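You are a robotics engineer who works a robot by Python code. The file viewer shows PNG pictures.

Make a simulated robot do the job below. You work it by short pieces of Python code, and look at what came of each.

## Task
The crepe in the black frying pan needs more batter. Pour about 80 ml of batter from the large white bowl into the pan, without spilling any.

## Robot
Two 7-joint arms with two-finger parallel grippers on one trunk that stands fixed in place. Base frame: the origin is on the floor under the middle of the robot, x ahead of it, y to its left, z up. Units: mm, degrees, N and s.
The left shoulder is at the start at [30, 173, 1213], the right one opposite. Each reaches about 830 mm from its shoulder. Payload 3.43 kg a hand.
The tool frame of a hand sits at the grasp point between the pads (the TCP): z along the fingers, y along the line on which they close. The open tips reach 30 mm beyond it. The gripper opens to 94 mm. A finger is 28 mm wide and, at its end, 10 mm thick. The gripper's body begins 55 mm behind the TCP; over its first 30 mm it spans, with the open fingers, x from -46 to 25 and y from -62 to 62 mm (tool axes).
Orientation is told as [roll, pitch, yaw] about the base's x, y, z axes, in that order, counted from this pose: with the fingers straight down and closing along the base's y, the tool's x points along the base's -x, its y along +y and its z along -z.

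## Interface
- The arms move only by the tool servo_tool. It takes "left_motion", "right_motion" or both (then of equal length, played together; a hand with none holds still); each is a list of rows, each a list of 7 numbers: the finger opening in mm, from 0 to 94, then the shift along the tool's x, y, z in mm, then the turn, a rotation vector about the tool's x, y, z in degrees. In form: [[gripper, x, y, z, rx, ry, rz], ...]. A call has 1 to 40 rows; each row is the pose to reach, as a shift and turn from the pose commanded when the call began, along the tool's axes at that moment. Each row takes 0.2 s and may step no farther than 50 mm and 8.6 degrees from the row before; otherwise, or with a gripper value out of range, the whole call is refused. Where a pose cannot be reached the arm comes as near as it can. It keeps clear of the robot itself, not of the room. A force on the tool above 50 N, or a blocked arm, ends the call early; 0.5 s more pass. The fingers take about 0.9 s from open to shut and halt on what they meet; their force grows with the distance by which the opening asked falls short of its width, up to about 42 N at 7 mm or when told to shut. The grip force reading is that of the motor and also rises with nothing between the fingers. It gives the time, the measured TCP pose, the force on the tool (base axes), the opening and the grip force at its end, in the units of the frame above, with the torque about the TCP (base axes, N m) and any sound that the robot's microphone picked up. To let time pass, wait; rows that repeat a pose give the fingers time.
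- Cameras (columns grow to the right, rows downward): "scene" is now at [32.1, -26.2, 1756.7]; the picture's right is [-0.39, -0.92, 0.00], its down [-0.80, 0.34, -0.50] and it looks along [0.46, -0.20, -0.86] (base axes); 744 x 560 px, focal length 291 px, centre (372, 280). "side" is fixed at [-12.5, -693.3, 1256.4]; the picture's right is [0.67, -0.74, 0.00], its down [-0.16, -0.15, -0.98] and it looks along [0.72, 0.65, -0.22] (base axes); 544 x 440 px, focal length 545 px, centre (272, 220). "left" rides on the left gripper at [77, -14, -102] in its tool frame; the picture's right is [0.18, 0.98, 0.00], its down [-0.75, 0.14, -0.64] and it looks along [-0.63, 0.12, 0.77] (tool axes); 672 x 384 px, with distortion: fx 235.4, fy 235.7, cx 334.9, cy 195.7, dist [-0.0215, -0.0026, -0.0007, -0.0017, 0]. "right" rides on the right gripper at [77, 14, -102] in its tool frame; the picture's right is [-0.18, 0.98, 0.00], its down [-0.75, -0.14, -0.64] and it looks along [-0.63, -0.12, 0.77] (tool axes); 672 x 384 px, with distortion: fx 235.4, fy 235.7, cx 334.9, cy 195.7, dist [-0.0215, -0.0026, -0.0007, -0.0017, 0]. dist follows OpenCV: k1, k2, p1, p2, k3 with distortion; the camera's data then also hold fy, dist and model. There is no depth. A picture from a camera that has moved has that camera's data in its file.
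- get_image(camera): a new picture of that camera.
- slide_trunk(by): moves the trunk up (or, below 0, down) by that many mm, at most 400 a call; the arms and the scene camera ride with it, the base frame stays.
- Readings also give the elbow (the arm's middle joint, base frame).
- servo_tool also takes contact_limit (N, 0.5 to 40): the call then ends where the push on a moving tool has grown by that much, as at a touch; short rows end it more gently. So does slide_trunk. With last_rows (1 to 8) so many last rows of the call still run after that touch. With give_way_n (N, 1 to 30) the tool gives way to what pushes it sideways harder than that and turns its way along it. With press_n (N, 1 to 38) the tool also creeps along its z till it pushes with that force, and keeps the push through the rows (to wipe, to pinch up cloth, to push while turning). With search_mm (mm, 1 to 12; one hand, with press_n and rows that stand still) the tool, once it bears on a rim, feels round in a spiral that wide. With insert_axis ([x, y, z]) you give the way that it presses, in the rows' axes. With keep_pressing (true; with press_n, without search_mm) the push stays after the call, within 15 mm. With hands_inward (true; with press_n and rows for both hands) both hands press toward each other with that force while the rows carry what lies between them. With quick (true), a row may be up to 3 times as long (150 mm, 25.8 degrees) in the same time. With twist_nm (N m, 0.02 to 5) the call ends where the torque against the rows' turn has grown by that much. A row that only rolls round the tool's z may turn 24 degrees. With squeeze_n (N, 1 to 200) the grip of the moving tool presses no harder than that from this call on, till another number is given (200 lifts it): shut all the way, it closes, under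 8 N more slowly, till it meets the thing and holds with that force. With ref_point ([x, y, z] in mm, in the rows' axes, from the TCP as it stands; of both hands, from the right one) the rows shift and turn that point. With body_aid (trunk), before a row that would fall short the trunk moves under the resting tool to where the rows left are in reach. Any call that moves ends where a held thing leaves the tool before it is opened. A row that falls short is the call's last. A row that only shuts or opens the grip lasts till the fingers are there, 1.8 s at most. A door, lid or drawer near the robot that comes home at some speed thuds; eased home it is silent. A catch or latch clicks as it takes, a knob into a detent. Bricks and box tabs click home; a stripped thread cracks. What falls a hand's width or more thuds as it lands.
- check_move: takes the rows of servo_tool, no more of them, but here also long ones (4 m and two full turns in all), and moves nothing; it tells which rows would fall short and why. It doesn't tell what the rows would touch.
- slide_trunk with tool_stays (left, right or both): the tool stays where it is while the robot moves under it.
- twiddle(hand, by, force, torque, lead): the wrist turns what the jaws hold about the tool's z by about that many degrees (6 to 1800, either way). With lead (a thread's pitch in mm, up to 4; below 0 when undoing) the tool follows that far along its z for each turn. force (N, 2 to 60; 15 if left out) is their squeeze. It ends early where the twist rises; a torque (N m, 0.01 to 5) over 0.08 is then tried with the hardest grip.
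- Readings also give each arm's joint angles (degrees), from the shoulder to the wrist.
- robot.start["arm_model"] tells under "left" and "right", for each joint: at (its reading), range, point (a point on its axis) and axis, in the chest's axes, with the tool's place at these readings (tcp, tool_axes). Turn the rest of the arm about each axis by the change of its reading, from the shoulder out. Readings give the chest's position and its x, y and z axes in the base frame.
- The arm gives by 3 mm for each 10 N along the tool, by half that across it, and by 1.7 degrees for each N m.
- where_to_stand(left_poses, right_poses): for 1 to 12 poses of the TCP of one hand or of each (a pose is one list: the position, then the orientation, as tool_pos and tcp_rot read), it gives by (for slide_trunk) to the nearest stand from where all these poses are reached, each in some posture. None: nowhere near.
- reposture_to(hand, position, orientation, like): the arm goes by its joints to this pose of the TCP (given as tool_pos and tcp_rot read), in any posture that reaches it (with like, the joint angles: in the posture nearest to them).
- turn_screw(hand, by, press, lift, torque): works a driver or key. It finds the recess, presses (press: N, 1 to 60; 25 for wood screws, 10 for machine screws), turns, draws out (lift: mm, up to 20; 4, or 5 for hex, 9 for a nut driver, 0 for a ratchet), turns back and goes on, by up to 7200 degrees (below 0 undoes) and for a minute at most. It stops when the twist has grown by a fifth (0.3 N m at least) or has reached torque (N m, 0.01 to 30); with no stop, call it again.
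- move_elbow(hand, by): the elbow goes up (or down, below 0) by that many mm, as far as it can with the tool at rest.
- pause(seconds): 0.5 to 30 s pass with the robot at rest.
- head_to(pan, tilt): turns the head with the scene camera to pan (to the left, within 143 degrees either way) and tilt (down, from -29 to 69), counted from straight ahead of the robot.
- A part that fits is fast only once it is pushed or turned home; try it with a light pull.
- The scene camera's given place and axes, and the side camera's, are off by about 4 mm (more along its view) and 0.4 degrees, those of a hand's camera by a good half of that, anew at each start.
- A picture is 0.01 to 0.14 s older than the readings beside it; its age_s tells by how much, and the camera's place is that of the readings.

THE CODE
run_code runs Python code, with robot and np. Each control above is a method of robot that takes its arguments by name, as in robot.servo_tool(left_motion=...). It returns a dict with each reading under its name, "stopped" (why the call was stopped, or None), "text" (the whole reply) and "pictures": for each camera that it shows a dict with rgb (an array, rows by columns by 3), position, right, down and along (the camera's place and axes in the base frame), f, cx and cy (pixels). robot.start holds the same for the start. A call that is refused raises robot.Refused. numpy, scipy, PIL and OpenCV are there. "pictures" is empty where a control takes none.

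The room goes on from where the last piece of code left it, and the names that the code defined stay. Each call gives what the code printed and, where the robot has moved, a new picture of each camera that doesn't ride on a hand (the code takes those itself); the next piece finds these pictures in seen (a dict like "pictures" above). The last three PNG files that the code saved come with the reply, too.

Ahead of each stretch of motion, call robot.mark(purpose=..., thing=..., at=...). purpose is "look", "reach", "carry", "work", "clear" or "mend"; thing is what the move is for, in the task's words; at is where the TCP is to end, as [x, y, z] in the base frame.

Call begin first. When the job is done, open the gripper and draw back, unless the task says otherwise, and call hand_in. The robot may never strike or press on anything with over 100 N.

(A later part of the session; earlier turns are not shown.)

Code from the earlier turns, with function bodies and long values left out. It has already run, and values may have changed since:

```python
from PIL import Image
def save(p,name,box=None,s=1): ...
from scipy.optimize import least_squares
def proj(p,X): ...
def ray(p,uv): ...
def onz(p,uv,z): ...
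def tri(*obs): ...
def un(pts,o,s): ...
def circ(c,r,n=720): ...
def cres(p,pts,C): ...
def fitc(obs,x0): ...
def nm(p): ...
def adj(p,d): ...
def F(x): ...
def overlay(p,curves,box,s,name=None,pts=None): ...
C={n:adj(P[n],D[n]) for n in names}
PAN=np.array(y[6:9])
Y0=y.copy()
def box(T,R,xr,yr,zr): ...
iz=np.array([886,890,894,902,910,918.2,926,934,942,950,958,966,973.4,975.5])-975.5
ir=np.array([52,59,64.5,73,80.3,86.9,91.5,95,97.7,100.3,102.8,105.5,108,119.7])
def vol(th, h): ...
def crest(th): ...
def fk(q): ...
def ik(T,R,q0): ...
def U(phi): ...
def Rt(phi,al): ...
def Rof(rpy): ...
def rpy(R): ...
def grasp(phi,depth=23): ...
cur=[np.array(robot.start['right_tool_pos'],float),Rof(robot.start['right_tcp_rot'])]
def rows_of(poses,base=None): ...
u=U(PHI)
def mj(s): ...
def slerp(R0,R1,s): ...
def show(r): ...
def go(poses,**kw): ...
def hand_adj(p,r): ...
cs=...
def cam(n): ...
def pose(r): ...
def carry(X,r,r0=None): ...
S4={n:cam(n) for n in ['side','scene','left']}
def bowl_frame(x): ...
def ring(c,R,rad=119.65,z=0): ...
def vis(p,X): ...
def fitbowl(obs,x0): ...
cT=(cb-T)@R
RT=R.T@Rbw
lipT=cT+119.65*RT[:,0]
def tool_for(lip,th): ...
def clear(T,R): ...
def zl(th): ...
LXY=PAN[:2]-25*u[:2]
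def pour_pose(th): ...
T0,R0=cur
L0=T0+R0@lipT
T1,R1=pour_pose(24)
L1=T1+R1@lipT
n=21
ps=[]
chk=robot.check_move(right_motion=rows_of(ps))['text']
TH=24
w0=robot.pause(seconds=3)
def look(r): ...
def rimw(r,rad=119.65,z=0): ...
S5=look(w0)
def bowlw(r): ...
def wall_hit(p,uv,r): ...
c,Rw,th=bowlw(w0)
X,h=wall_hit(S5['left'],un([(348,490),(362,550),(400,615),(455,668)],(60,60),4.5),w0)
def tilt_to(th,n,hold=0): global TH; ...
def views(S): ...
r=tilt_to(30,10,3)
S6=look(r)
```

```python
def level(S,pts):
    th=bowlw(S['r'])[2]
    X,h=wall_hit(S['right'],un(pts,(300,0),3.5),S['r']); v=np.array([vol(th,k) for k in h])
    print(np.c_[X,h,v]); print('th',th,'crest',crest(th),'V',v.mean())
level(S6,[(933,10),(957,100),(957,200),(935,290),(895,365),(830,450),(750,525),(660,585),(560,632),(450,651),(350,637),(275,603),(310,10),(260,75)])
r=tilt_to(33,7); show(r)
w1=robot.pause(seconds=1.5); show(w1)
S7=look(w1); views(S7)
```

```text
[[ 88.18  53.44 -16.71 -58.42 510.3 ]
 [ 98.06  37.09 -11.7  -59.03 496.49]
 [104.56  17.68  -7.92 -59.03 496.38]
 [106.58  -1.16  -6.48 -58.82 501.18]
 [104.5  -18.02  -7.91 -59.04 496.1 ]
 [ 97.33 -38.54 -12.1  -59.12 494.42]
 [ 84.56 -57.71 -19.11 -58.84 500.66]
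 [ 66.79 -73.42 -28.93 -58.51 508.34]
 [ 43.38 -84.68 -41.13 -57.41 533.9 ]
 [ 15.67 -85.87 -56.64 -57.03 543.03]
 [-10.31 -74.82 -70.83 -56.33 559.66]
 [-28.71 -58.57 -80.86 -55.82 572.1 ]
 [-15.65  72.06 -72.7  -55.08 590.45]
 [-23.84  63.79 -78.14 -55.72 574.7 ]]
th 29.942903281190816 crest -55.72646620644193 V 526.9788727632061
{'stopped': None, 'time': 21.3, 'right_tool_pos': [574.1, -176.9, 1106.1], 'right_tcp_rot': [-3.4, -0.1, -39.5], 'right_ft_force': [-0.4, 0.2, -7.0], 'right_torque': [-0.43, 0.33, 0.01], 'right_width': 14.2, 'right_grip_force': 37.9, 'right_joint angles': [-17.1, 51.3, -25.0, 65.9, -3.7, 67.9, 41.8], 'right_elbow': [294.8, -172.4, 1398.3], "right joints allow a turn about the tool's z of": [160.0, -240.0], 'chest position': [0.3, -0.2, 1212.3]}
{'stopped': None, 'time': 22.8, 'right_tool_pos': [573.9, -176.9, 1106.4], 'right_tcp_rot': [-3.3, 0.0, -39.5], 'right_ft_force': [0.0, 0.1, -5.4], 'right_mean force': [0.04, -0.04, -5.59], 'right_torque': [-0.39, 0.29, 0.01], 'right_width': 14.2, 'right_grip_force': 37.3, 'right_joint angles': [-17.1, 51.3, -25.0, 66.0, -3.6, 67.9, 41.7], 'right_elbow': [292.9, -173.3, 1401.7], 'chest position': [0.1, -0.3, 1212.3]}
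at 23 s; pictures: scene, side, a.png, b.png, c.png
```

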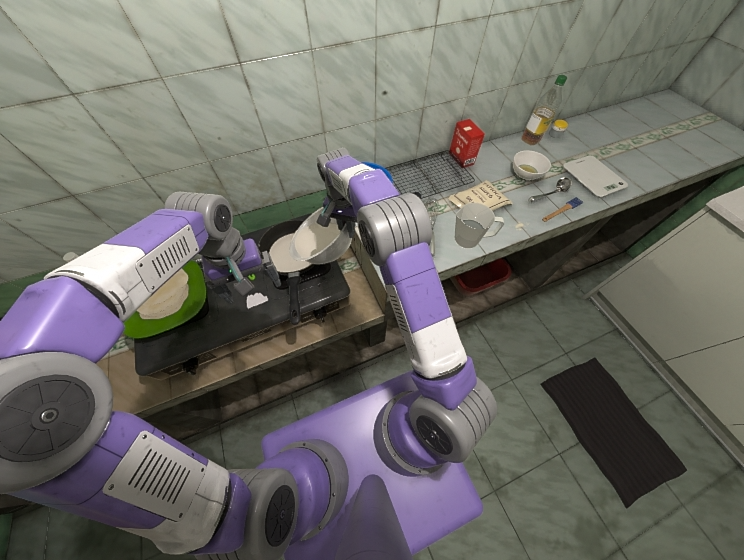

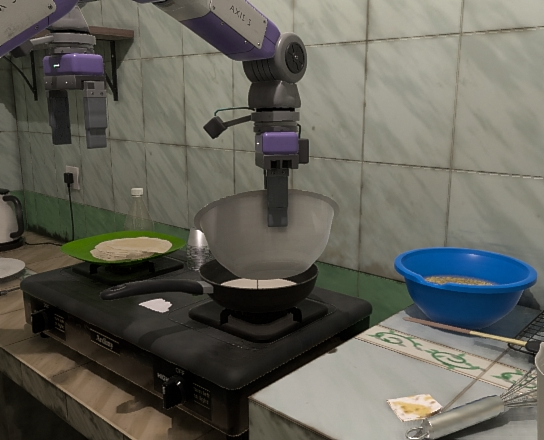

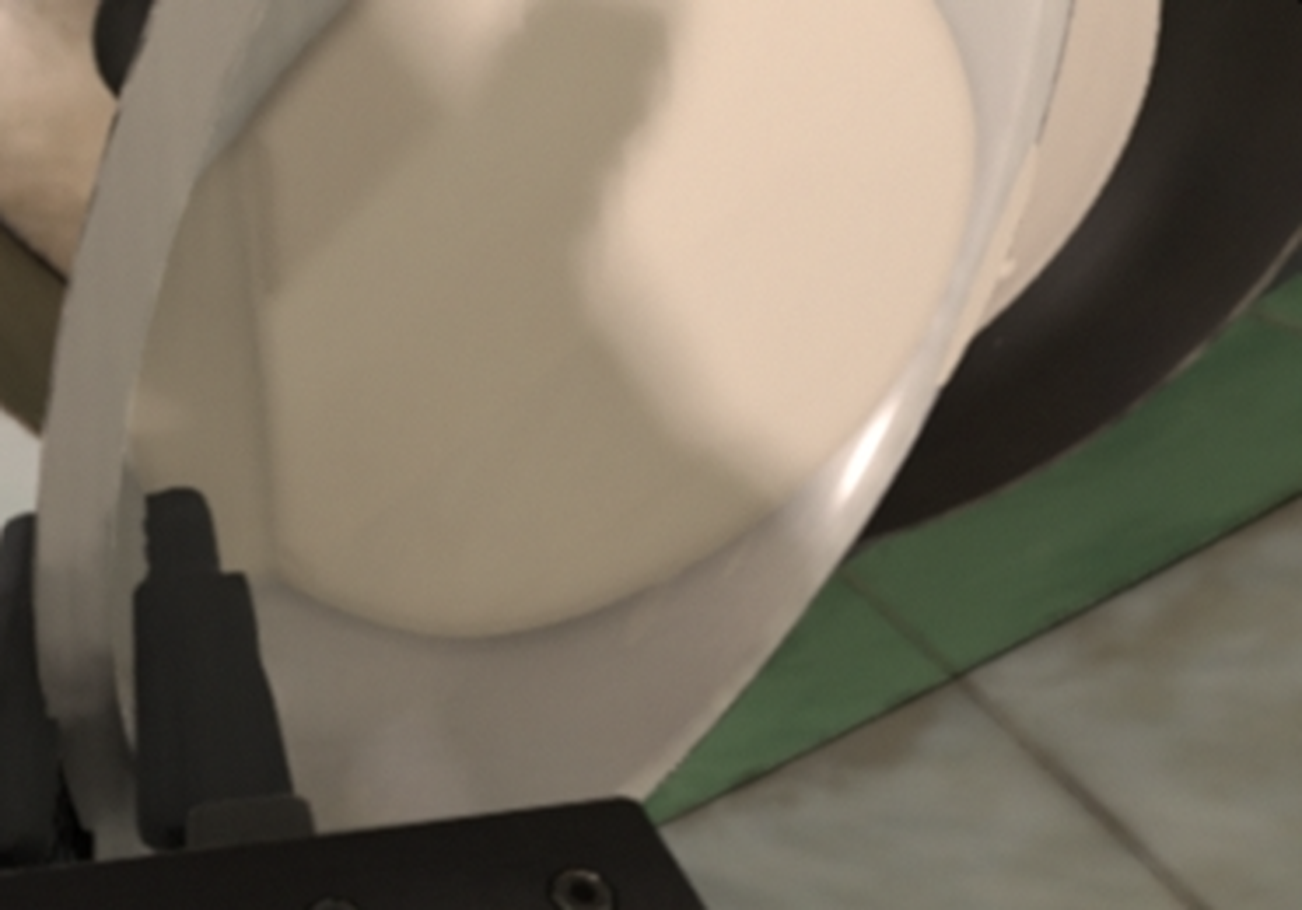

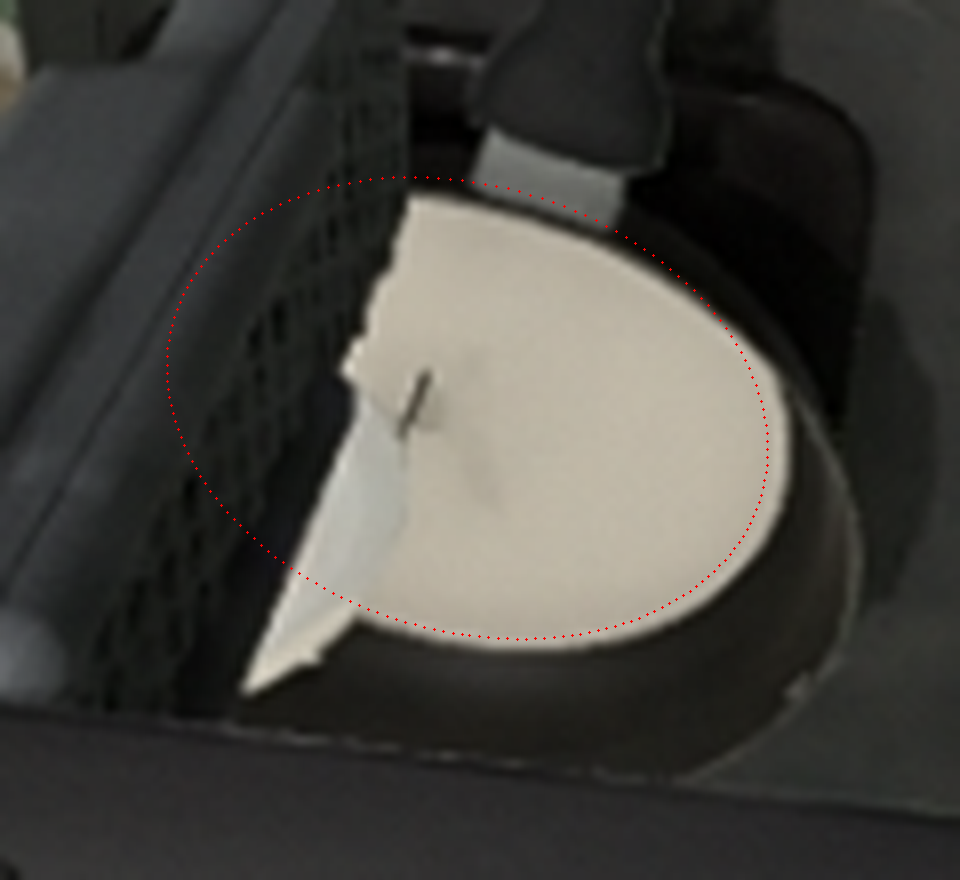

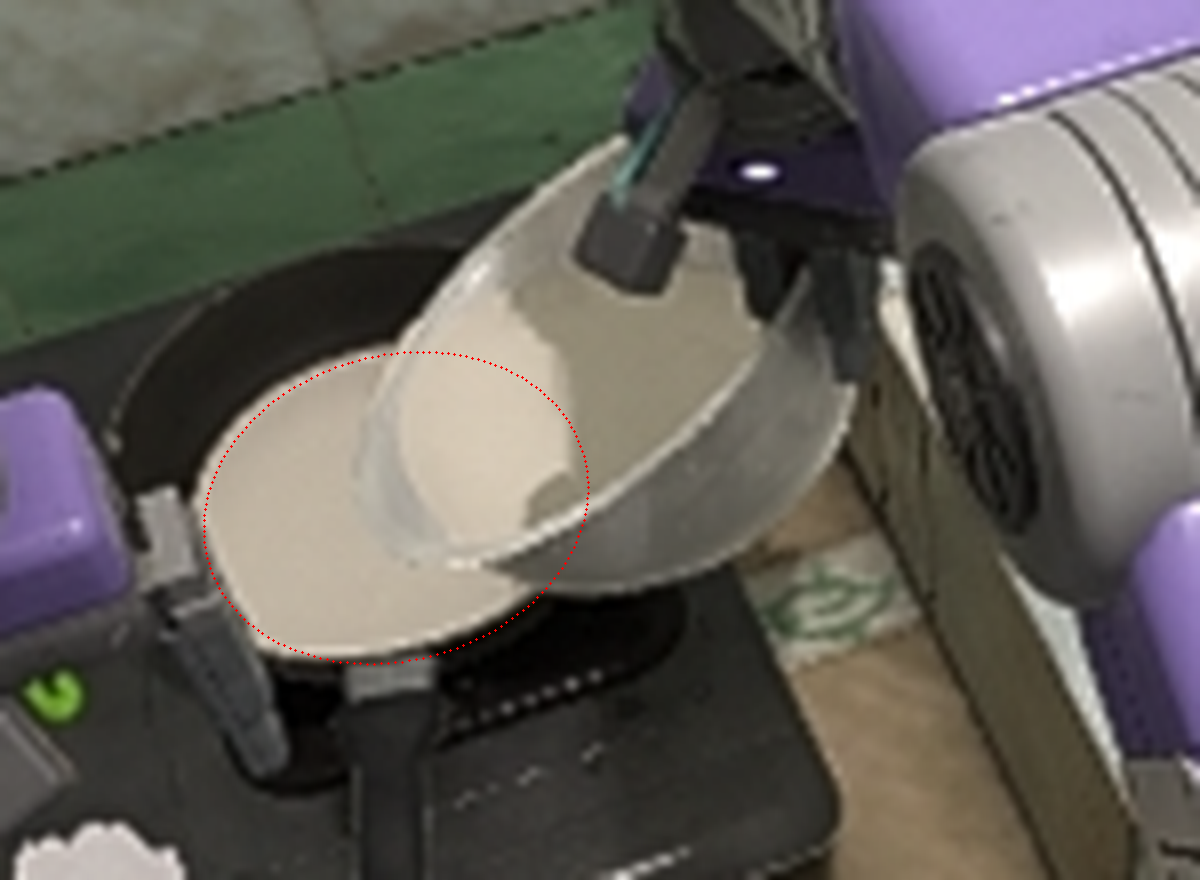

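```python
r=tilt_to(24,8); show(r)
w2=robot.pause(seconds=3); show(w2)
S8=look(w2); views(S8)
```

```text
{'stopped': None, 'time': 24.8, 'right_tool_pos': [564.0, -188.7, 1090.7], 'right_tcp_rot': [5.6, -0.3, -39.5], 'right_ft_force': [-0.1, -0.4, -5.8], 'right_torque': [-0.45, 0.33, 0.0], 'right_width': 14.2, 'right_grip_force': 37.3, 'right_joint angles': [-13.4, 45.2, -22.2, 77.7, -0.3, 54.8, 37.0], 'right_elbow': [277.2, -200.9, 1419.3], "right joints allow a turn about the tool's z of": [170.0, -240.0], 'chest position': [-0.1, -0.4, 1212.3]}
{'stopped': None, 'time': 27.8, 'right_tool_pos': [564.1, -188.7, 1090.5], 'right_tcp_rot': [5.5, -0.3, -39.5], 'right_ft_force': [0.7, 0.2, -5.3], 'right_mean force': [-0.06, -0.04, -5.67], 'right_torque': [-0.44, 0.34, -0.01], 'right_width': 14.2, 'right_grip_force': 37.2, 'right_joint angles': [-13.5, 45.2, -22.2, 77.7, -0.3, 54.8, 37.0], 'right_elbow': [280.3, -199.7, 1418.5], 'chest position': [0.1, -0.3, 1212.3]}
at 28 s; pictures: scene, side, a.png, b.png, c.png
```

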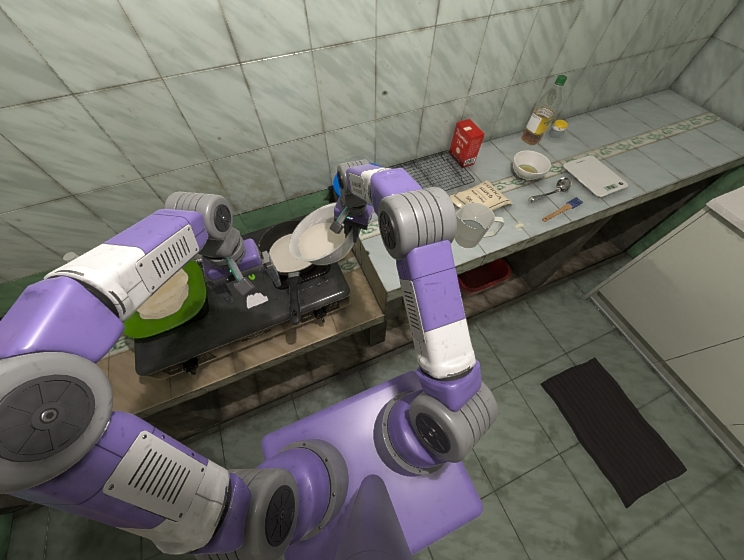

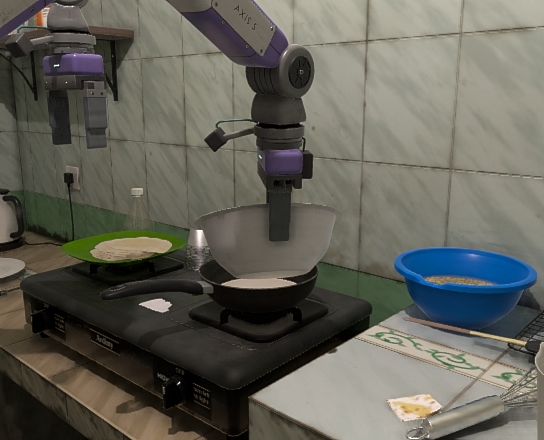

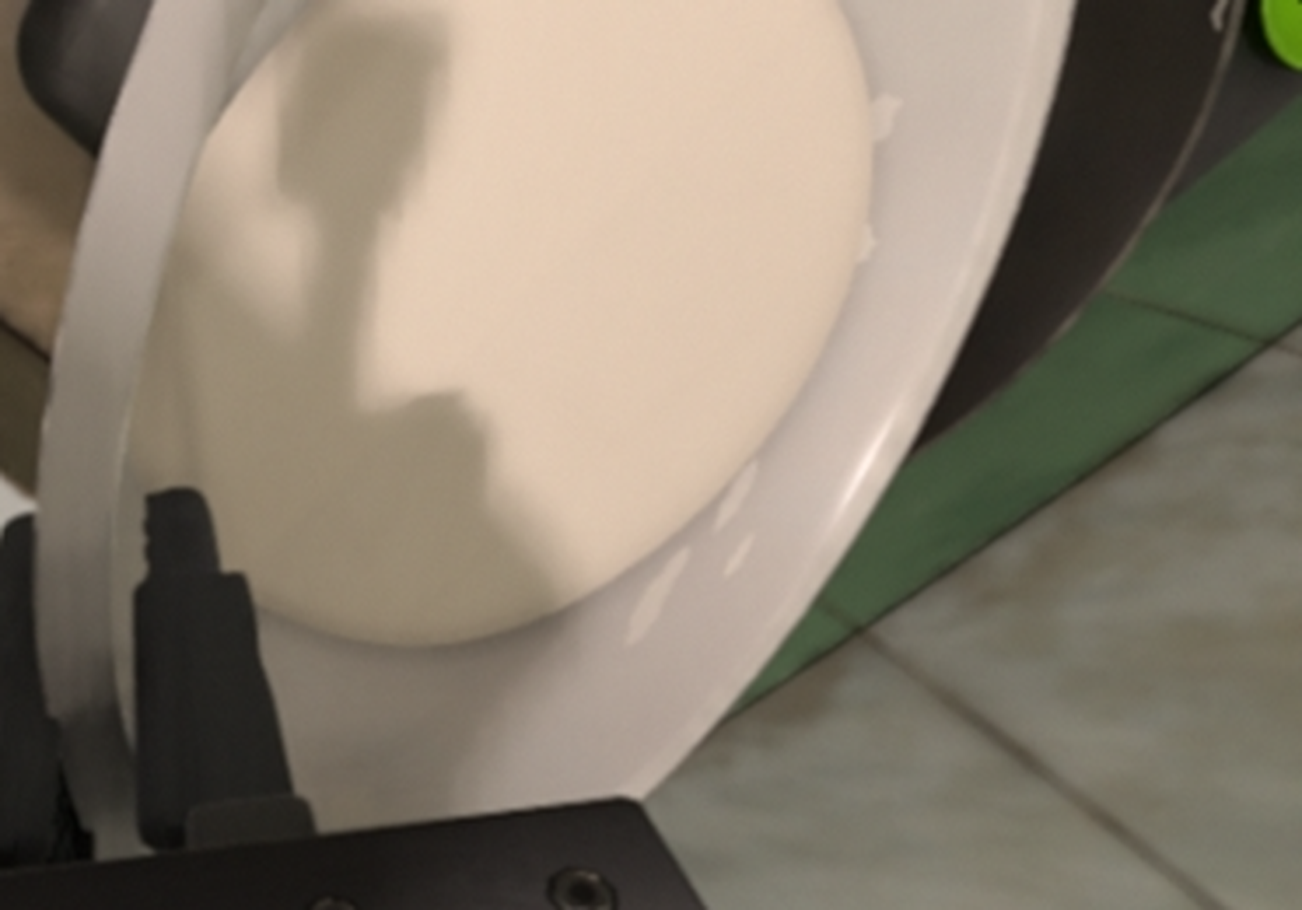

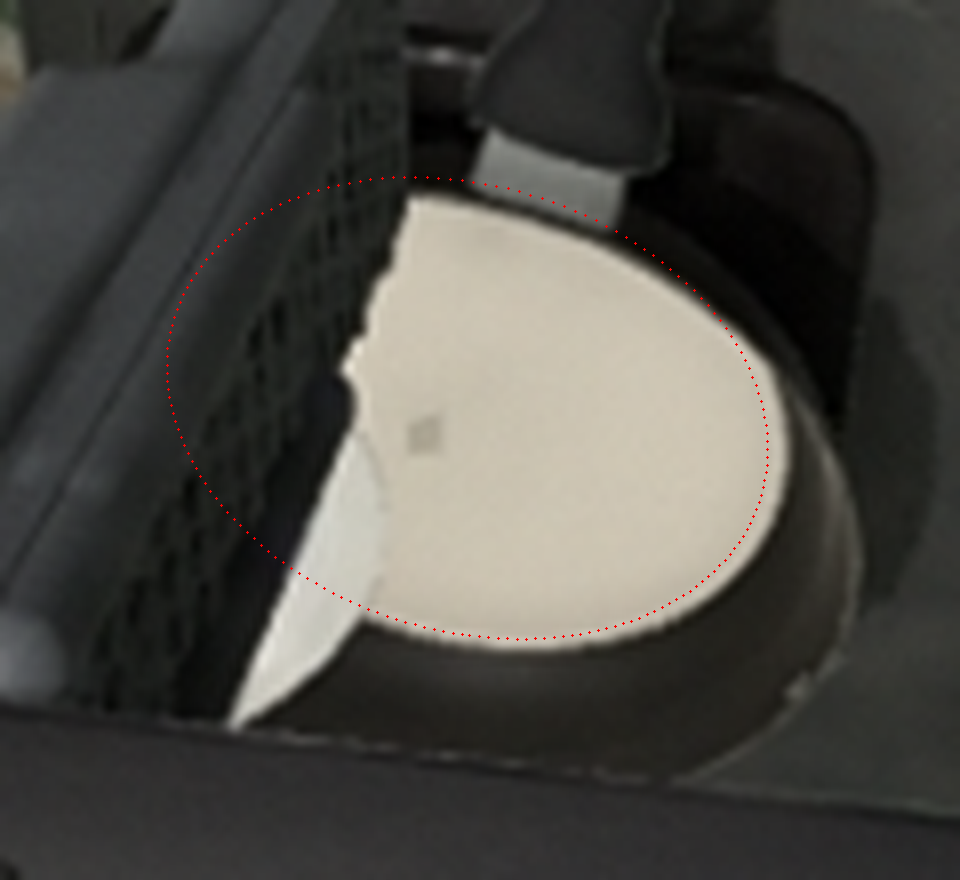

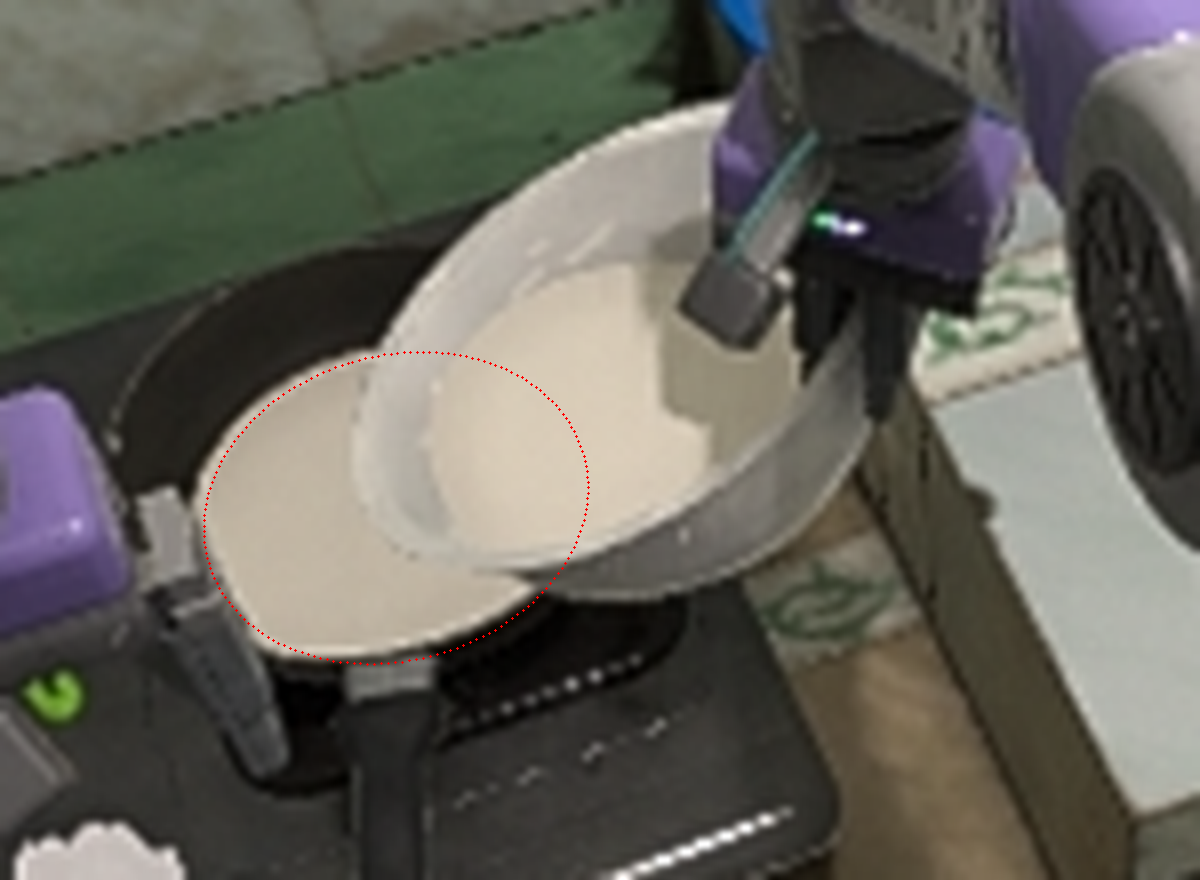

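```python
from scipy.ndimage import map_coordinates, gaussian_filter, gaussian_filter1d
def avgimg(n,k=6): return np.mean([np.asarray(robot.get_image(camera=n)['pictures'][n]['rgb'],float) for _ in range(k)],0)
def samp(img,q): return map_coordinates(img,[q[:,1]-0.5,q[:,0]-0.5],order=1)
def edge_levels(S,azs,camn='right',hr=(-68,-50)):
    p=S[camn]; c,Rw,th=bowlw(S['r']); im=np.asarray(p['rgb'],float)
    ch=(im[...,0]+im[...,1]-2*im[...,2])/im.sum(2)
    out=[]
    hs=np.linspace(hr[0],hr[1],181)
    for az in azs:
        prof=0
        for da in np.linspace(-3,3,9):
            a=np.radians(az+da); z=np.linspace(-88,-2.2,500); r_=np.interp(z,iz,ir)
            X=np.c_[r_*np.cos(a),r_*np.sin(a),z]@Rw.T
            i0=X[:,2].argmin(); X=X[i0:]
            prof=prof+np.interp(hs,X[:,2],samp(ch,proj(p,X+c)))/9
        g=-gaussian_filter1d(prof,5,order=1); i=g[10:-10].argmax()+10
        out.append(hs[i])
    return np.array(out),th
azs=np.r_[np.arange(-110,31,10),105,112]
h0,t0=edge_levels(S5,azs); h1,t1=edge_levels(S8,azs)
v0=np.array([vol(t0,k) for k in h0]); v1=np.array([vol(t1,k) for k in h1])
print(np.c_[azs,h0,h1,h0-h1,v0,v1,v0-v1]); print(t0,t1,np.median(v0-v1))
# pan edge
def pan_edge(p,azs):
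    im=np.asarray(p['rgb'],float).mean(2); out=[]
    for az in azs:
        rs=np.linspace(75,108,166); a=np.radians(az)
        q=proj(p,np.c_[PAN[0]+rs*np.cos(a),PAN[1]+rs*np.sin(a),np.full(len(rs),Y0[10])])
        v=samp(im,q); m=(v[:8].mean()+v[-8:].mean())/2; i=np.argmax(v<m)
        f=(v[i-1]-m)/(v[i-1]-v[i]); out.append(np.r_[q[i-1]+f*(q[i]-q[i-1]),rs[i-1]+f*0.2])
    return np.array(out)
for n,az in (('left',np.arange(0,91,10)),('scene',np.arange(10,101,10))):
    for nme,p in (('start',C[n]),('S4',S4[n]),('S5',S5[n]),('S6',S6[n]),('S7',S7[n]),('S8',S8[n])):
        e=pan_edge(p,az)[:,2]; print(n,nme,e,e.mean().round(2))
ims=[overlay(S['side'],[cs[3]],(195,255,325,305),9) for S in (S5,S7,S8)]
W=Image.new('RGB',(ims[0].width,3*ims[0].height))
for i,m in enumerate(ims): W.paste(m,(0,i*m.height))
W.save('a.png')
```

```text
[[-110.    -56.5   -60.7     4.2   553.09  456.53   96.56]
 [-100.    -55.8   -61.9     6.1   569.84  430.24  139.6 ]
 [ -90.    -55.5   -59.9     4.4   577.08  474.4   102.69]
 [ -80.    -55.5   -61.3     5.8   577.08  443.31  133.77]
 [ -70.    -55.5   -59.1     3.6   577.08  492.51   84.57]
 [ -60.    -55.6   -59.1     3.5   574.67  492.51   82.15]
 [ -50.    -56.2   -59.4     3.2   560.25  485.69   74.56]
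 [ -40.    -56.4   -59.5     3.1   555.47  483.42   72.05]
 [ -30.    -57.2   -59.8     2.6   536.53  476.65   59.88]
 [ -20.    -57.1   -59.9     2.8   538.88  474.4    64.48]
 [ -10.    -57.2   -59.9     2.7   536.53  474.4    62.13]
 [   0.    -57.3   -59.8     2.5   534.17  476.65   57.53]
 [  10.    -57.2   -59.7     2.5   536.53  478.9    57.62]
 [  20.    -57.2   -59.8     2.6   536.53  476.65   59.88]
 [  30.    -57.    -59.6     2.6   541.24  481.16   60.08]
 [ 105.    -57.4   -57.6     0.2   531.83  527.15    4.68]
 [ 112.    -51.    -59.5     8.5   689.67  483.42  206.24]]
23.943246579809845 24.142331249809544 72.05065967739256
left start [87.85 87.31 86.25 85.92 86.05 86.4  86.45 87.09 87.1  87.86] 86.83
left S4 [87.94 87.23 86.33 85.79 85.93 86.26 86.36 87.17 87.86 87.7 ] 86.86
left S5 [88.5  88.11 87.44 86.89 87.07 87.58 87.64 88.4  89.27 88.79] 87.97
left S6 [88.67 88.13 87.4  86.9  87.12 87.56 87.64 88.46 89.22 88.78] 87.99
left S7 [91.58 91.61 92.2  92.57 92.91 93.16 92.75 93.25 93.06 92.76] 92.58
left S8 [91.4  91.74 91.98 92.21 92.81 92.61 92.54 92.66 92.4  91.72] 92.21
scene start [88.   88.06 87.78 87.82 88.18 89.02 87.18 84.96 83.96 84.47] 86.94
scene S4 [88.11 88.08 87.85 87.88 88.19 89.02 85.64 85.33 83.68 85.07] 86.89
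scene S5 [88.09 88.11 87.87 87.86 88.19 89.   85.64 84.72 83.19 84.6 ] 86.73
scene S6 [88.32 88.22 88.14 88.16 88.23 89.09 87.27 84.81 83.36 84.09] 86.97
scene S7 [92.46 93.16 93.15 93.42 93.77 93.31 89.95 84.64 83.36 84.14] 90.14
scene S8 [92.53 92.23 92.89 93.43 92.9  93.44 90.57 85.15 83.21 84.42] 90.08
at 28 s; pictures: a.png
```

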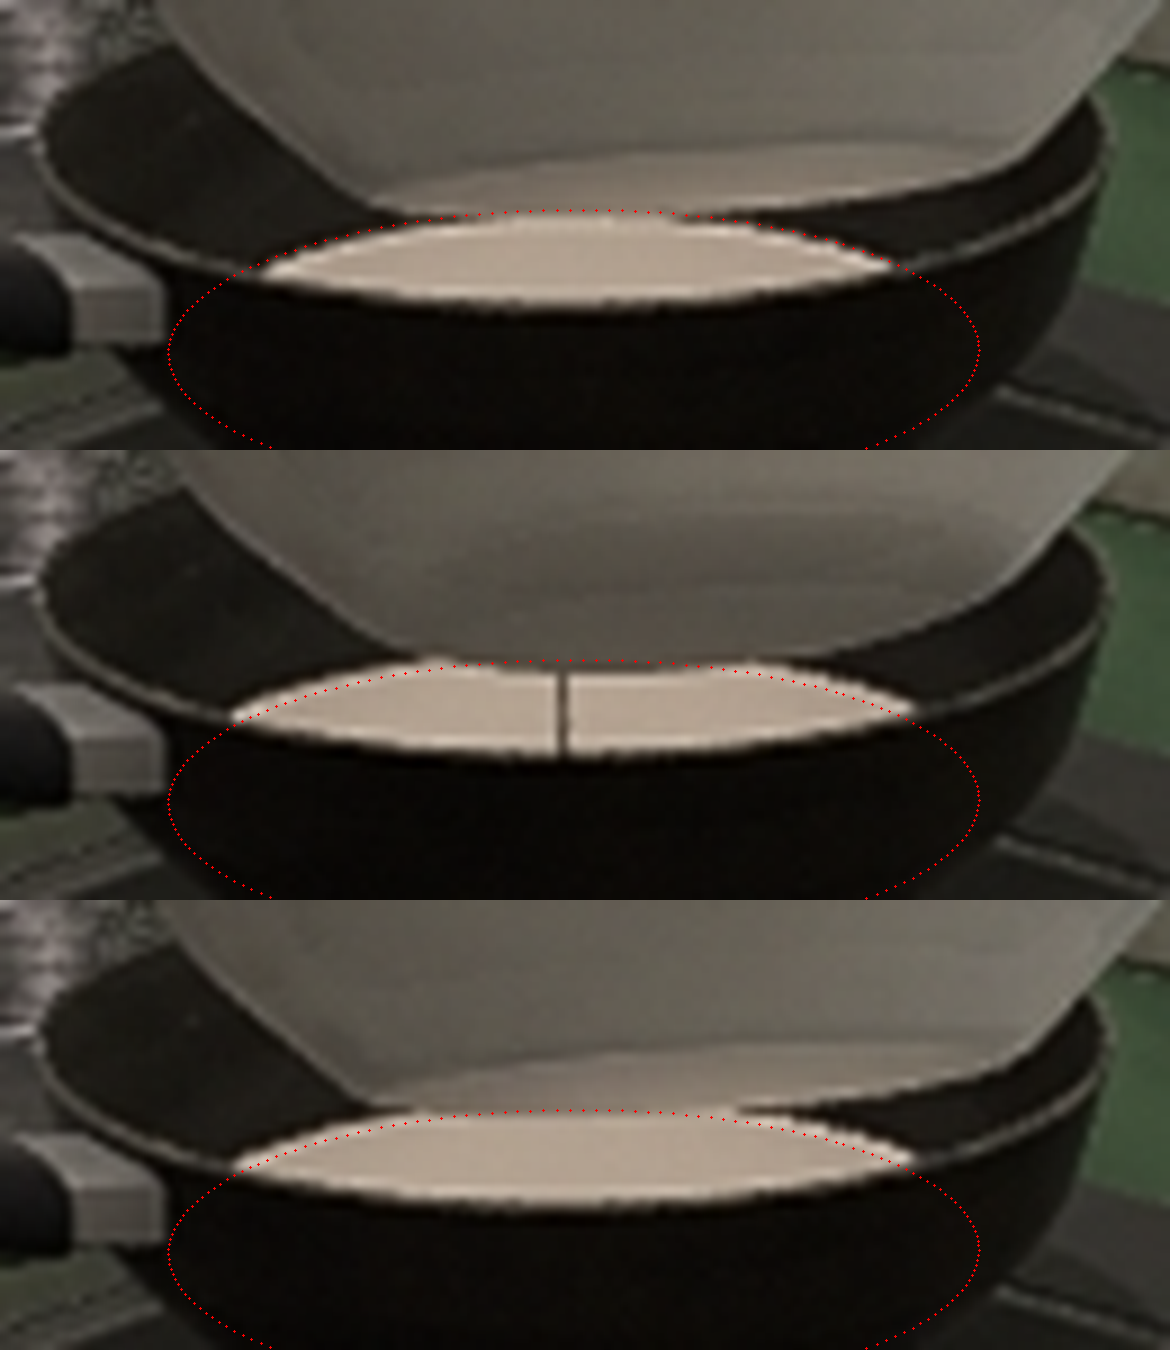

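```python
for w in (w0,w1,w2): print(w['left_mean force'],w['right_mean force'],w['left_torque'],w['right_torque'])
def lin(im): return (np.asarray(im,float)/255)**2.2
# side view: far edge of the batter in the pan, per column
def side_edge(p,cols):
    im=np.asarray(p['rgb'],float).mean(2); out=[]
    for c in cols:
        v=im[274:290,c]; k=v.argmax(); hi=np.median(im[283:286,245:252]); j=v[:k].argmin(); m=(hi+25)/2
        i=k
        while v[i]>m: i-=1
        out.append(274.5+i+(m-v[i])/(v[i+1]-v[i]))
    return np.array(out)
cols=np.r_[229:238,279:290]
E={}
for nme,p in (('start',C['side']),('S5',S5['side']),('S6',S6['side']),('S7',S7['side']),('S8',S8['side'])):
    E[nme]=side_edge(p,cols); print(nme,E[nme],E[nme].mean().round(2))
def panfit(S):
    o=[(S['side'],np.c_[cols+0.5,side_edge(S['side'],cols)]),(S['scene'],pan_edge(S['scene'],np.arange(5,56,3))[:,:2])]
    f=lambda x: np.concatenate([cres(p,pts,circ([PAN[0],PAN[1],x[0]],x[1])) for p,pts in o])
    return least_squares(f,[889,87]).x
for nme,S in (('start',C),('S5',S5),('S6',S6),('S7',S7),('S8',S8)): print(nme,panfit(S))
# unwrapped wall strips in (az, level)
def strip(S,camn='right'):
    p=S[camn]; c,Rw,th=bowlw(S['r']); im=np.asarray(p['rgb'],float); hs=np.linspace(-45,-70,250); cols_=[]
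    for az in np.linspace(-110,30,1260):
        a=np.radians(az); z=np.linspace(-88,-2.2,300); r_=np.interp(z,iz,ir)
        X=np.c_[r_*np.cos(a),r_*np.sin(a),z]@Rw.T; X=X[X[:,2].argmin():]; q=proj(p,X+c)
        cols_.append(np.stack([np.interp(hs,X[:,2],samp(im[...,k],q)) for k in range(3)],1))
    return np.array(cols_).transpose(1,0,2),hs
a0,hs=strip(S5);a1,_=strip(S8)
Image.fromarray(np.clip((np.r_[a0,a1]-100)*1.9,0,255).astype(np.uint8)).save('a.png')
def ed(a):
    g=gaussian_filter(a[...,0]*1.0+a[...,1]*0.5-a[...,2]*0.8,(4,12),order=(1,0)); return hs[g[70:200].argmax(0)+70][::45]
e0,e1=ed(a0),ed(a1)
print(np.c_[np.linspace(-110,30,1260)[::45],e0,e1,[vol(t0,a)-vol(t1,b) for a,b in zip(e0,e1)]])
```

```text
[0.0, 0.09, 0.01] [-0.01, 0.11, -6.05] [-0.02, 0.04, -0.01] [-0.5, 0.39, -0.01]
[-0.11, 0.0, 0.0] [0.04, -0.04, -5.59] [-0.04, -0.03, 0.03] [-0.39, 0.29, 0.01]
[0.04, 0.03, 0.09] [-0.06, -0.04, -5.67] [-0.01, -0.02, 0.01] [-0.44, 0.34, -0.01]
start [282.83 282.73 282.16 281.97 281.74 281.52 281.18 280.96 280.86 280.53 280.56 280.76 280.85 280.96 281.52 281.76 281.85 281.82 282.45 282.75] 281.59
S5 [282.85 282.75 282.17 281.98 281.76 281.55 281.21 281.01 280.87 280.51 280.55 280.74 280.84 280.94 281.52 281.77 281.84 281.83 282.46 282.75] 281.6
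S6 [282.76 282.56 282.19 281.84 281.76 281.54 281.2  280.98 280.77 280.58 280.6  280.78 280.86 280.84 281.51 281.56 281.83 281.82 282.46 282.75] 281.56
S7 [280.92 280.79 280.31 280.09 279.9  279.81 279.62 279.29 279.11 278.64 278.76 278.79 278.99 279.59 279.64 279.88 279.88 280.55 280.63 280.88] 279.8
S8 [281.01 280.76 280.19 279.98 279.87 279.78 279.58 279.24 279.02 278.74 278.73 278.83 278.81 279.52 279.6  279.76 279.84 280.51 280.56 280.85] 279.76
start [886.9   89.54]
S5 [886.83  89.67]
S6 [886.84  89.84]
S7 [889.37  92.93]
S8 [889.74  92.26]
[[-110.    -57.45  -61.57   93.17]
 [-105.    -57.25  -61.77  102.25]
 [ -99.99  -57.05  -61.37   98.23]
 [ -94.99  -56.95  -60.96   91.77]
 [ -89.98  -56.55  -60.76   96.86]
 [ -84.98  -56.75  -60.46   85.4 ]
 [ -79.98  -56.55  -60.36   87.93]
 [ -74.97  -56.55  -60.26   85.69]
 [ -69.97  -56.75  -60.26   80.92]
 [ -64.96  -56.85  -60.36   80.78]
 [ -59.96  -56.95  -60.16   73.92]
 [ -54.96  -57.05  -60.36   76.04]
 [ -49.95  -57.15  -60.36   73.67]
 [ -44.95  -57.25  -60.46   73.55]
 [ -39.94  -57.45  -60.36   66.6 ]
 [ -34.94  -57.45  -60.46   68.83]
 [ -29.94  -56.14  -60.56  101.98]
 [ -24.93  -57.45  -60.66   73.3 ]
 [ -19.93  -57.35  -60.26   66.71]
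 [ -14.92  -57.35  -60.26   66.71]
 [  -9.92  -57.35  -60.16   64.47]
 [  -4.92  -57.25  -60.16   66.82]
 [   0.09  -57.35  -60.06   62.22]
 [   5.09  -57.35  -58.55   28.  ]
 [  10.1   -57.35  -59.86   57.71]
 [  15.1   -57.25  -59.86   60.06]
 [  20.1   -57.15  -60.06   66.94]
 [  25.11  -57.25  -59.86   60.06]]
at 28 s; pictures: a.png
```

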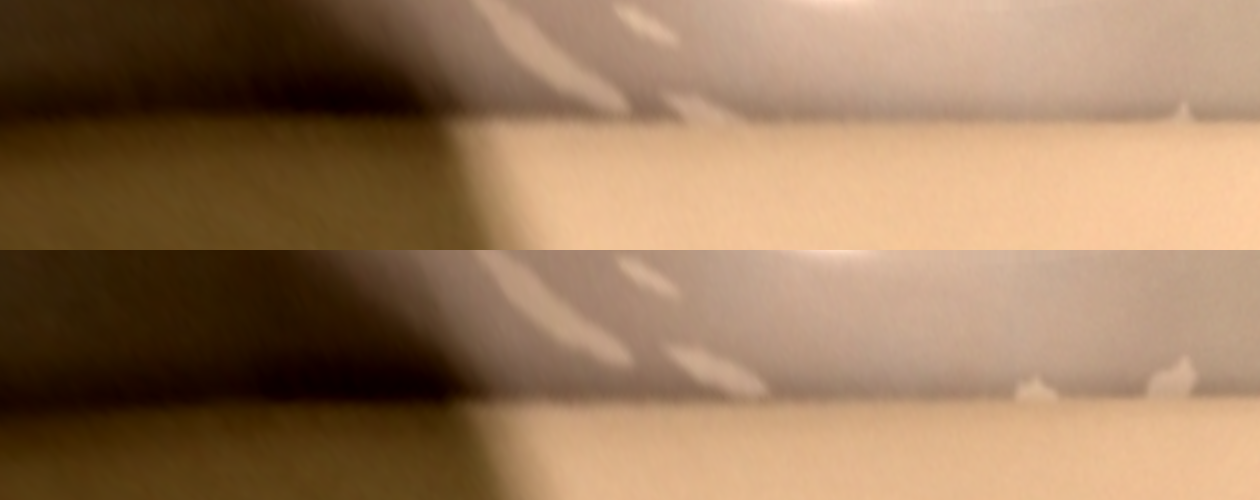

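```python
A5=np.asarray(S5['right']['rgb'],float); A8=avgimg('right',6)
def enh(A,box,s):
    B_=A[box[1]:box[3],box[0]:box[2]]; g=B_.mean(2); hp=g/gaussian_filter(g,8)
    return Image.fromarray(np.clip(128+(gaussian_filter(hp,0.7)-1)*1500,0,255).astype(np.uint8)).resize((int(B_.shape[1]*s),int(B_.shape[0]*s)),Image.BICUBIC)
enh(A5,(310,0,620,230),4).save('a.png'); enh(A8,(310,0,620,230),4).save('b.png')
def shift(A,B_,box):
    a=A.mean(2);b=B_.mean(2); yy,xx=np.mgrid[box[1]:box[3],box[0]:box[2]]
    ta=a[yy,xx]
    f=lambda x:(map_coordinates(b,[yy+x[1],xx+x[0]],order=3)*x[2]+x[3]+x[4]*(xx-xx.mean())+x[5]*(yy-yy.mean())-ta).ravel()
    return least_squares(f,[0.01,0.01,1,0,0,0]).x[:2]
print('stain1',shift(A5,A8,(475,172,490,189)),'stain2',shift(A5,A8,(505,154,518,168)))
def rimx(A,rows,x0,x1):
    g=gaussian_filter(A.mean(2),(1,1),order=(0,1)); out=[]
    for r_ in rows:
        v=np.abs(g[r_,x0:x1]); i=v.argmax(); out.append(x0+i+0.5*(v[i-1]-v[i+1])/(v[i-1]-2*v[i]+v[i+1]))
    return np.array(out)
print('far rim',rimx(A8,range(5,125,12),550,620)-rimx(A5,range(5,125,12),550,620))
print('near rim',rimx(A8,range(5,42,6),320,350)-rimx(A5,range(5,42,6),320,350))
a7,_=strip(S7); a6,_=strip(S6)
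def ed2(a):
    g=gaussian_filter(a[...,0]*1.0+a[...,1]*0.5-a[...,2]*0.8,(4,12),order=(1,0)); return hs[g[70:245].argmax(0)+70][::45]
t7=bowlw(S7['r'])[2];t6=bowlw(S6['r'])[2]
print(t6,t7);print(np.c_[np.linspace(-110,30,1260)[::45],[vol(t0,a) for a in e0],[vol(t6,a) for a in ed2(a6)],[vol(t7,a) for a in ed2(a7)],[vol(t1,a) for a in e1]])
```

```text
stain1 [ 0.12 -0.02] stain2 [0.02 0.1 ]
far rim [ 0.06  0.26  0.09  0.06  0.11  0.23 -0.02  0.1   0.04  0.09]
near rim [ 0.12 -0.04  0.09  0.01  0.05 -0.02 -0.  ]
29.942903281190816 32.94504587061239
[[-110.    530.66  540.1   453.43  437.49]
 [-105.    535.37  542.49  440.41  433.12]
 [ -99.99  540.1   537.72  429.72  441.88]
 [ -94.99  542.47  542.49  436.11  450.7 ]
 [ -89.98  551.99  542.49  429.72  455.14]
 [ -84.98  547.22  542.49  444.72  461.82]
 [ -79.98  551.99  535.34  451.24  464.06]
 [ -74.97  551.99  530.6   451.24  466.3 ]
 [ -69.97  547.22  518.86  449.06  466.3 ]
 [ -64.96  544.85  514.2   444.72  464.06]
 [ -59.96  542.47  504.95  442.56  468.55]
 [ -54.96  540.1   502.65  442.56  464.06]
 [ -49.95  537.74  491.24  438.26  464.06]
 [ -44.95  535.37  493.51  446.89  461.82]
 [ -39.94  530.66  491.24  442.56  464.06]
 [ -34.94  530.66  488.97  440.41  461.82]
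 [ -29.94  561.57  488.97  442.56  459.59]
 [ -24.93  530.66  482.21  436.11  457.36]
 [ -19.93  533.01  629.34  421.27  466.3 ]
 [ -14.92  533.01  596.43  425.48  466.3 ]
 [  -9.92  533.01  482.21  429.72  468.55]
 [  -4.92  535.37  482.21  444.72  468.55]
 [   0.09  533.01  484.46  451.24  470.8 ]
 [   5.09  533.01  488.97  455.62  505.01]
 [  10.1   533.01  488.97  462.23  475.31]
 [  15.1   535.37  491.24  471.12  475.31]
 [  20.1   537.74  493.51  480.1   470.8 ]
 [  25.11  535.37  495.79  484.62  475.31]]
at 28 s; pictures: a.png, b.png
```

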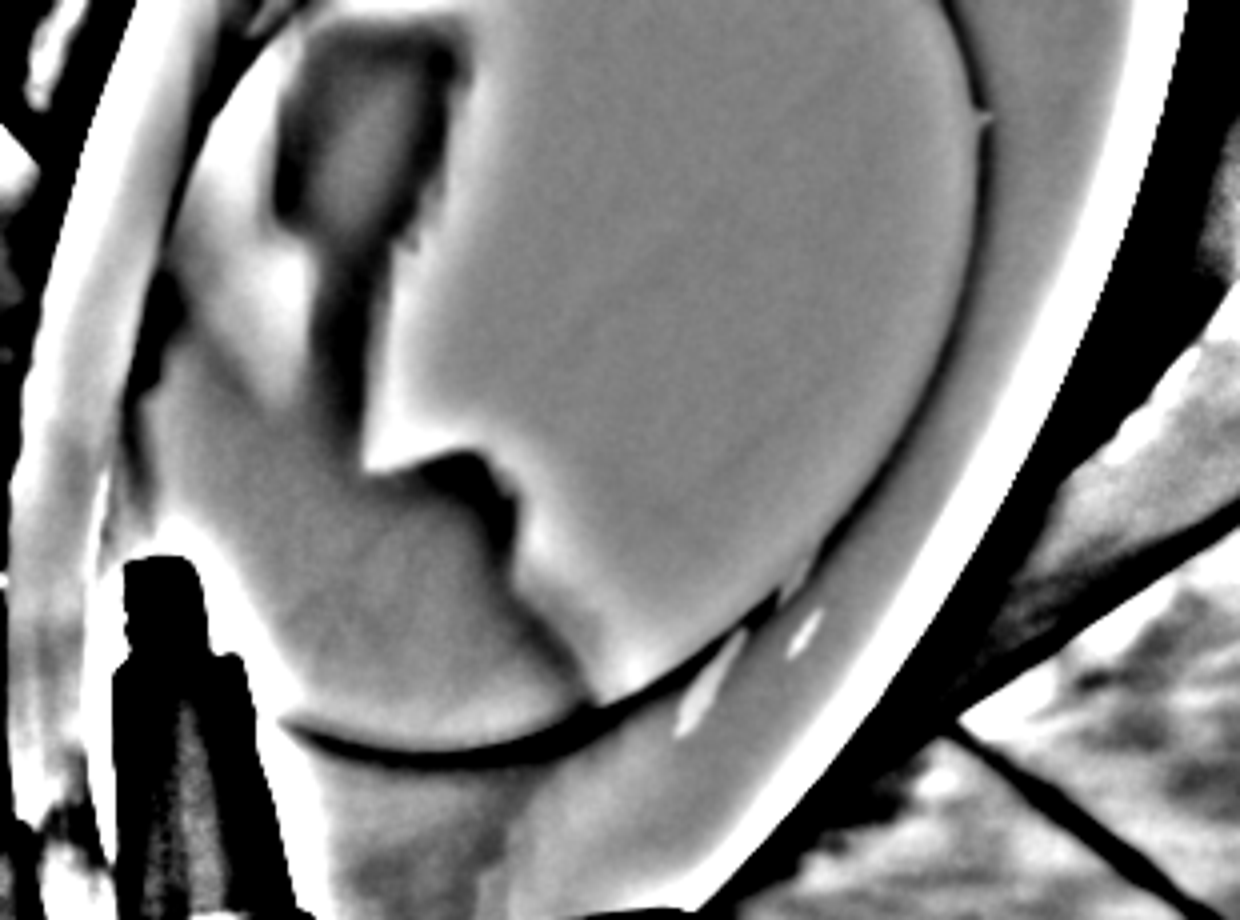

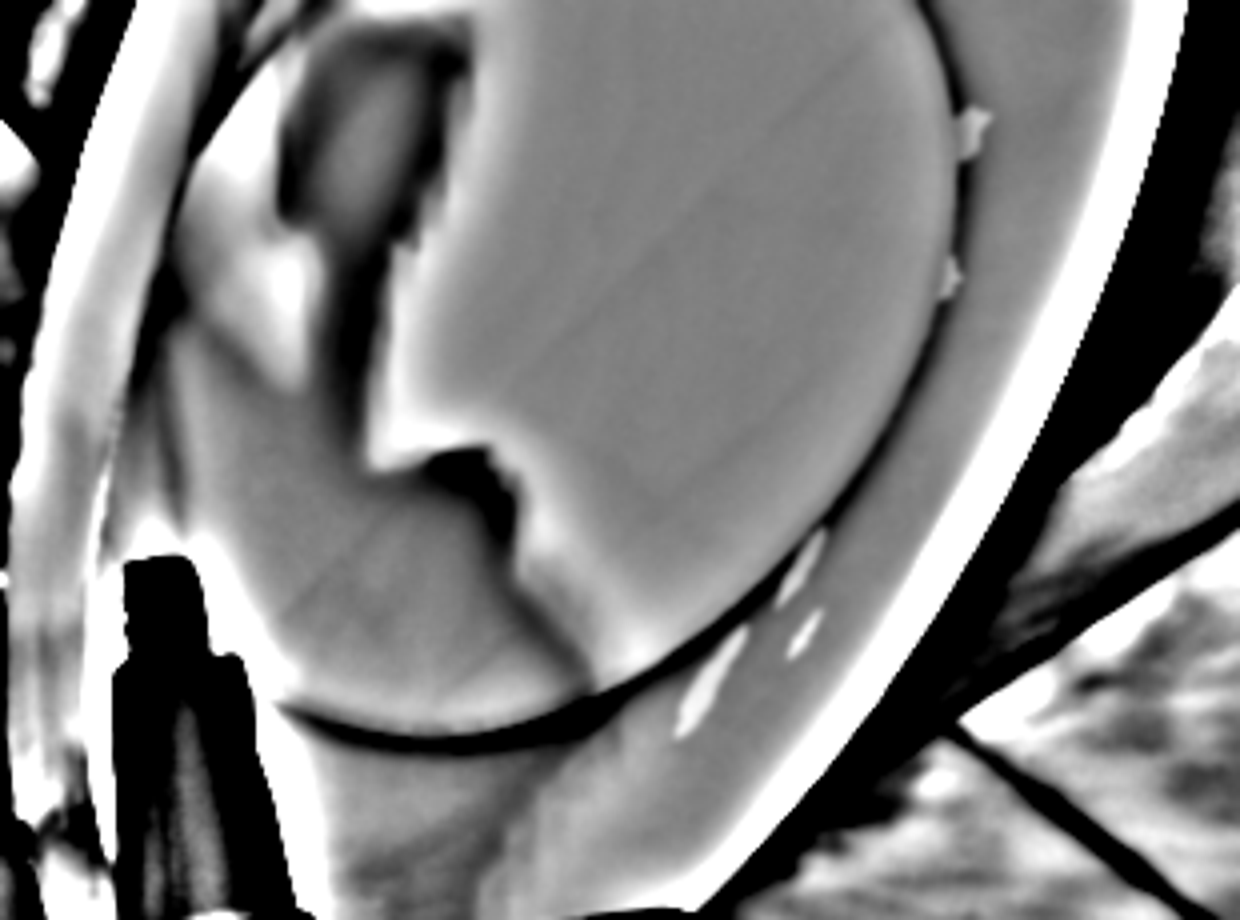

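```python
S8['right']['rgb']=A8
def line_edge(A,p0,p1,w=3):
    p0=np.array(p0,float);p1=np.array(p1,float);t=np.linspace(0,1,200);d=(p1-p0)/np.linalg.norm(p1-p0);n=np.array([-d[1],d[0]])
    g=A[...,0]*1.0+A[...,1]*0.5-A[...,2]*0.8
    v=np.mean([samp(g,p0+t[:,None]*(p1-p0)+k*n) for k in range(-w,w+1)],0)
    gg=gaussian_filter1d(v,7,order=1); i=gg[10:-10].argmax()+10
    return p0+t[i]*(p1-p0)
for a,b in [((235,45),(285,90)),((210,75),(260,115)),((135,440),(215,425)),((140,480),(220,465))]:
    a,b=un([a,b],(310,0),4); out=[]
    for S,A,t in ((S5,A5,t0),(S8,A8,t1)):
        q=line_edge(A,a,b); X,h=wall_hit(S['right'],[q],S['r']); out.append(vol(t,h[0])); print(q,X[0],h)
    print('dV',out[0]-out[1])
def strip2(S,camn,a0,a1):
    p=S[camn]; c,Rw,th=bowlw(S['r']); im=np.asarray(p['rgb'],float); cols_=[]
    zz_=np.r_[np.full(60,iz[0]),np.linspace(iz[0],-2.2,300)]; r_=np.r_[np.linspace(0,ir[0],60),np.interp(zz_[60:],iz,ir)]
    for az in np.linspace(a0,a1,600):
        a=np.radians(az)
        X=np.c_[r_*np.cos(a),r_*np.sin(a),zz_]@Rw.T; X=X[X[:,2].argmin():]; q=proj(p,X+c)
        cols_.append(np.stack([np.interp(hs,X[:,2],samp(im[...,k],q)) for k in range(3)],1))
    return np.array(cols_).transpose(1,0,2)
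rowsI=[]
for S in (S5,S8):
    rowsI.append(np.concatenate([strip2(S,'left',-160,-85)*1.6,strip2(S,'scene',-60,45)],1))
Image.fromarray(np.clip((np.concatenate(rowsI)-110)*2.2,0,255).astype(np.uint8)).save('a.png')
ea,eb=ed(rowsI[0]),ed(rowsI[1])
print(np.c_[np.r_[np.linspace(-160,-85,600),np.linspace(-60,45,600)][::45],ea,eb,[vol(t0,a)-vol(t1,b) for a,b in zip(ea,eb)]])
```

```text
[373.59  15.6 ] [-24.76  67.29 -74.73] [-58.11]
[375.28  17.13] [-21.22  66.24 -76.78] [-61.37]
dV 73.44114075976944
[367.96  23.12] [-28.47  63.92 -76.4 ] [-58.13]
[369.6   24.43] [-25.    62.92 -78.51] [-61.39]
dV 73.46938113954423
[345.66 109.64] [-47.88   9.04 -89.52] [-62.36]
[356.01 107.7 ] [-37.14   7.7  -89.51] [-66.49]
dV 84.2776142681301
[349.22 119.21] [-45.89   0.14 -89.55] [-63.22]
[355.95 117.95] [-38.46  -0.72 -89.52] [-65.96]
dV 55.747188821643874
[[-160.    -62.07  -62.47    8.62]
 [-154.37  -62.87  -63.88   21.02]
 [-148.73  -57.95  -64.78  149.06]
 [-143.1   -57.45  -64.98  164.83]
 [-137.46  -57.35  -61.57   95.52]
 [-131.83  -58.45  -60.46   45.5 ]
 [-126.19  -57.85  -60.76   66.14]
 [-120.56  -57.25  -60.96   84.67]
 [-114.92  -57.15  -60.76   82.6 ]
 [-109.29  -57.55  -60.86   75.39]
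 [-103.66  -57.35  -60.66   75.65]
 [ -98.02  -57.25  -60.76   80.24]
 [ -92.39  -56.95  -60.36   78.41]
 [ -86.75  -56.95  -60.46   80.65]
 [ -54.74  -58.05  -60.76   61.48]
 [ -46.85  -58.45  -60.86   54.41]
 [ -38.96  -58.55  -60.76   49.88]
 [ -31.08  -55.94  -61.27  122.31]
 [ -23.19  -58.15  -60.56   54.69]
 [ -15.3   -58.15  -60.76   59.15]
 [  -7.41  -58.35  -60.76   54.5 ]
 [   0.48  -57.75  -60.36   59.56]
 [   8.36  -56.55  -58.65   49.29]
 [  16.25  -57.55  -59.66   48.47]
 [  24.14  -57.55  -61.16   82.03]
 [  32.03  -57.65  -59.86   50.65]
 [  39.92  -55.94  -58.45   59.06]]
at 28 s; pictures: a.png
```

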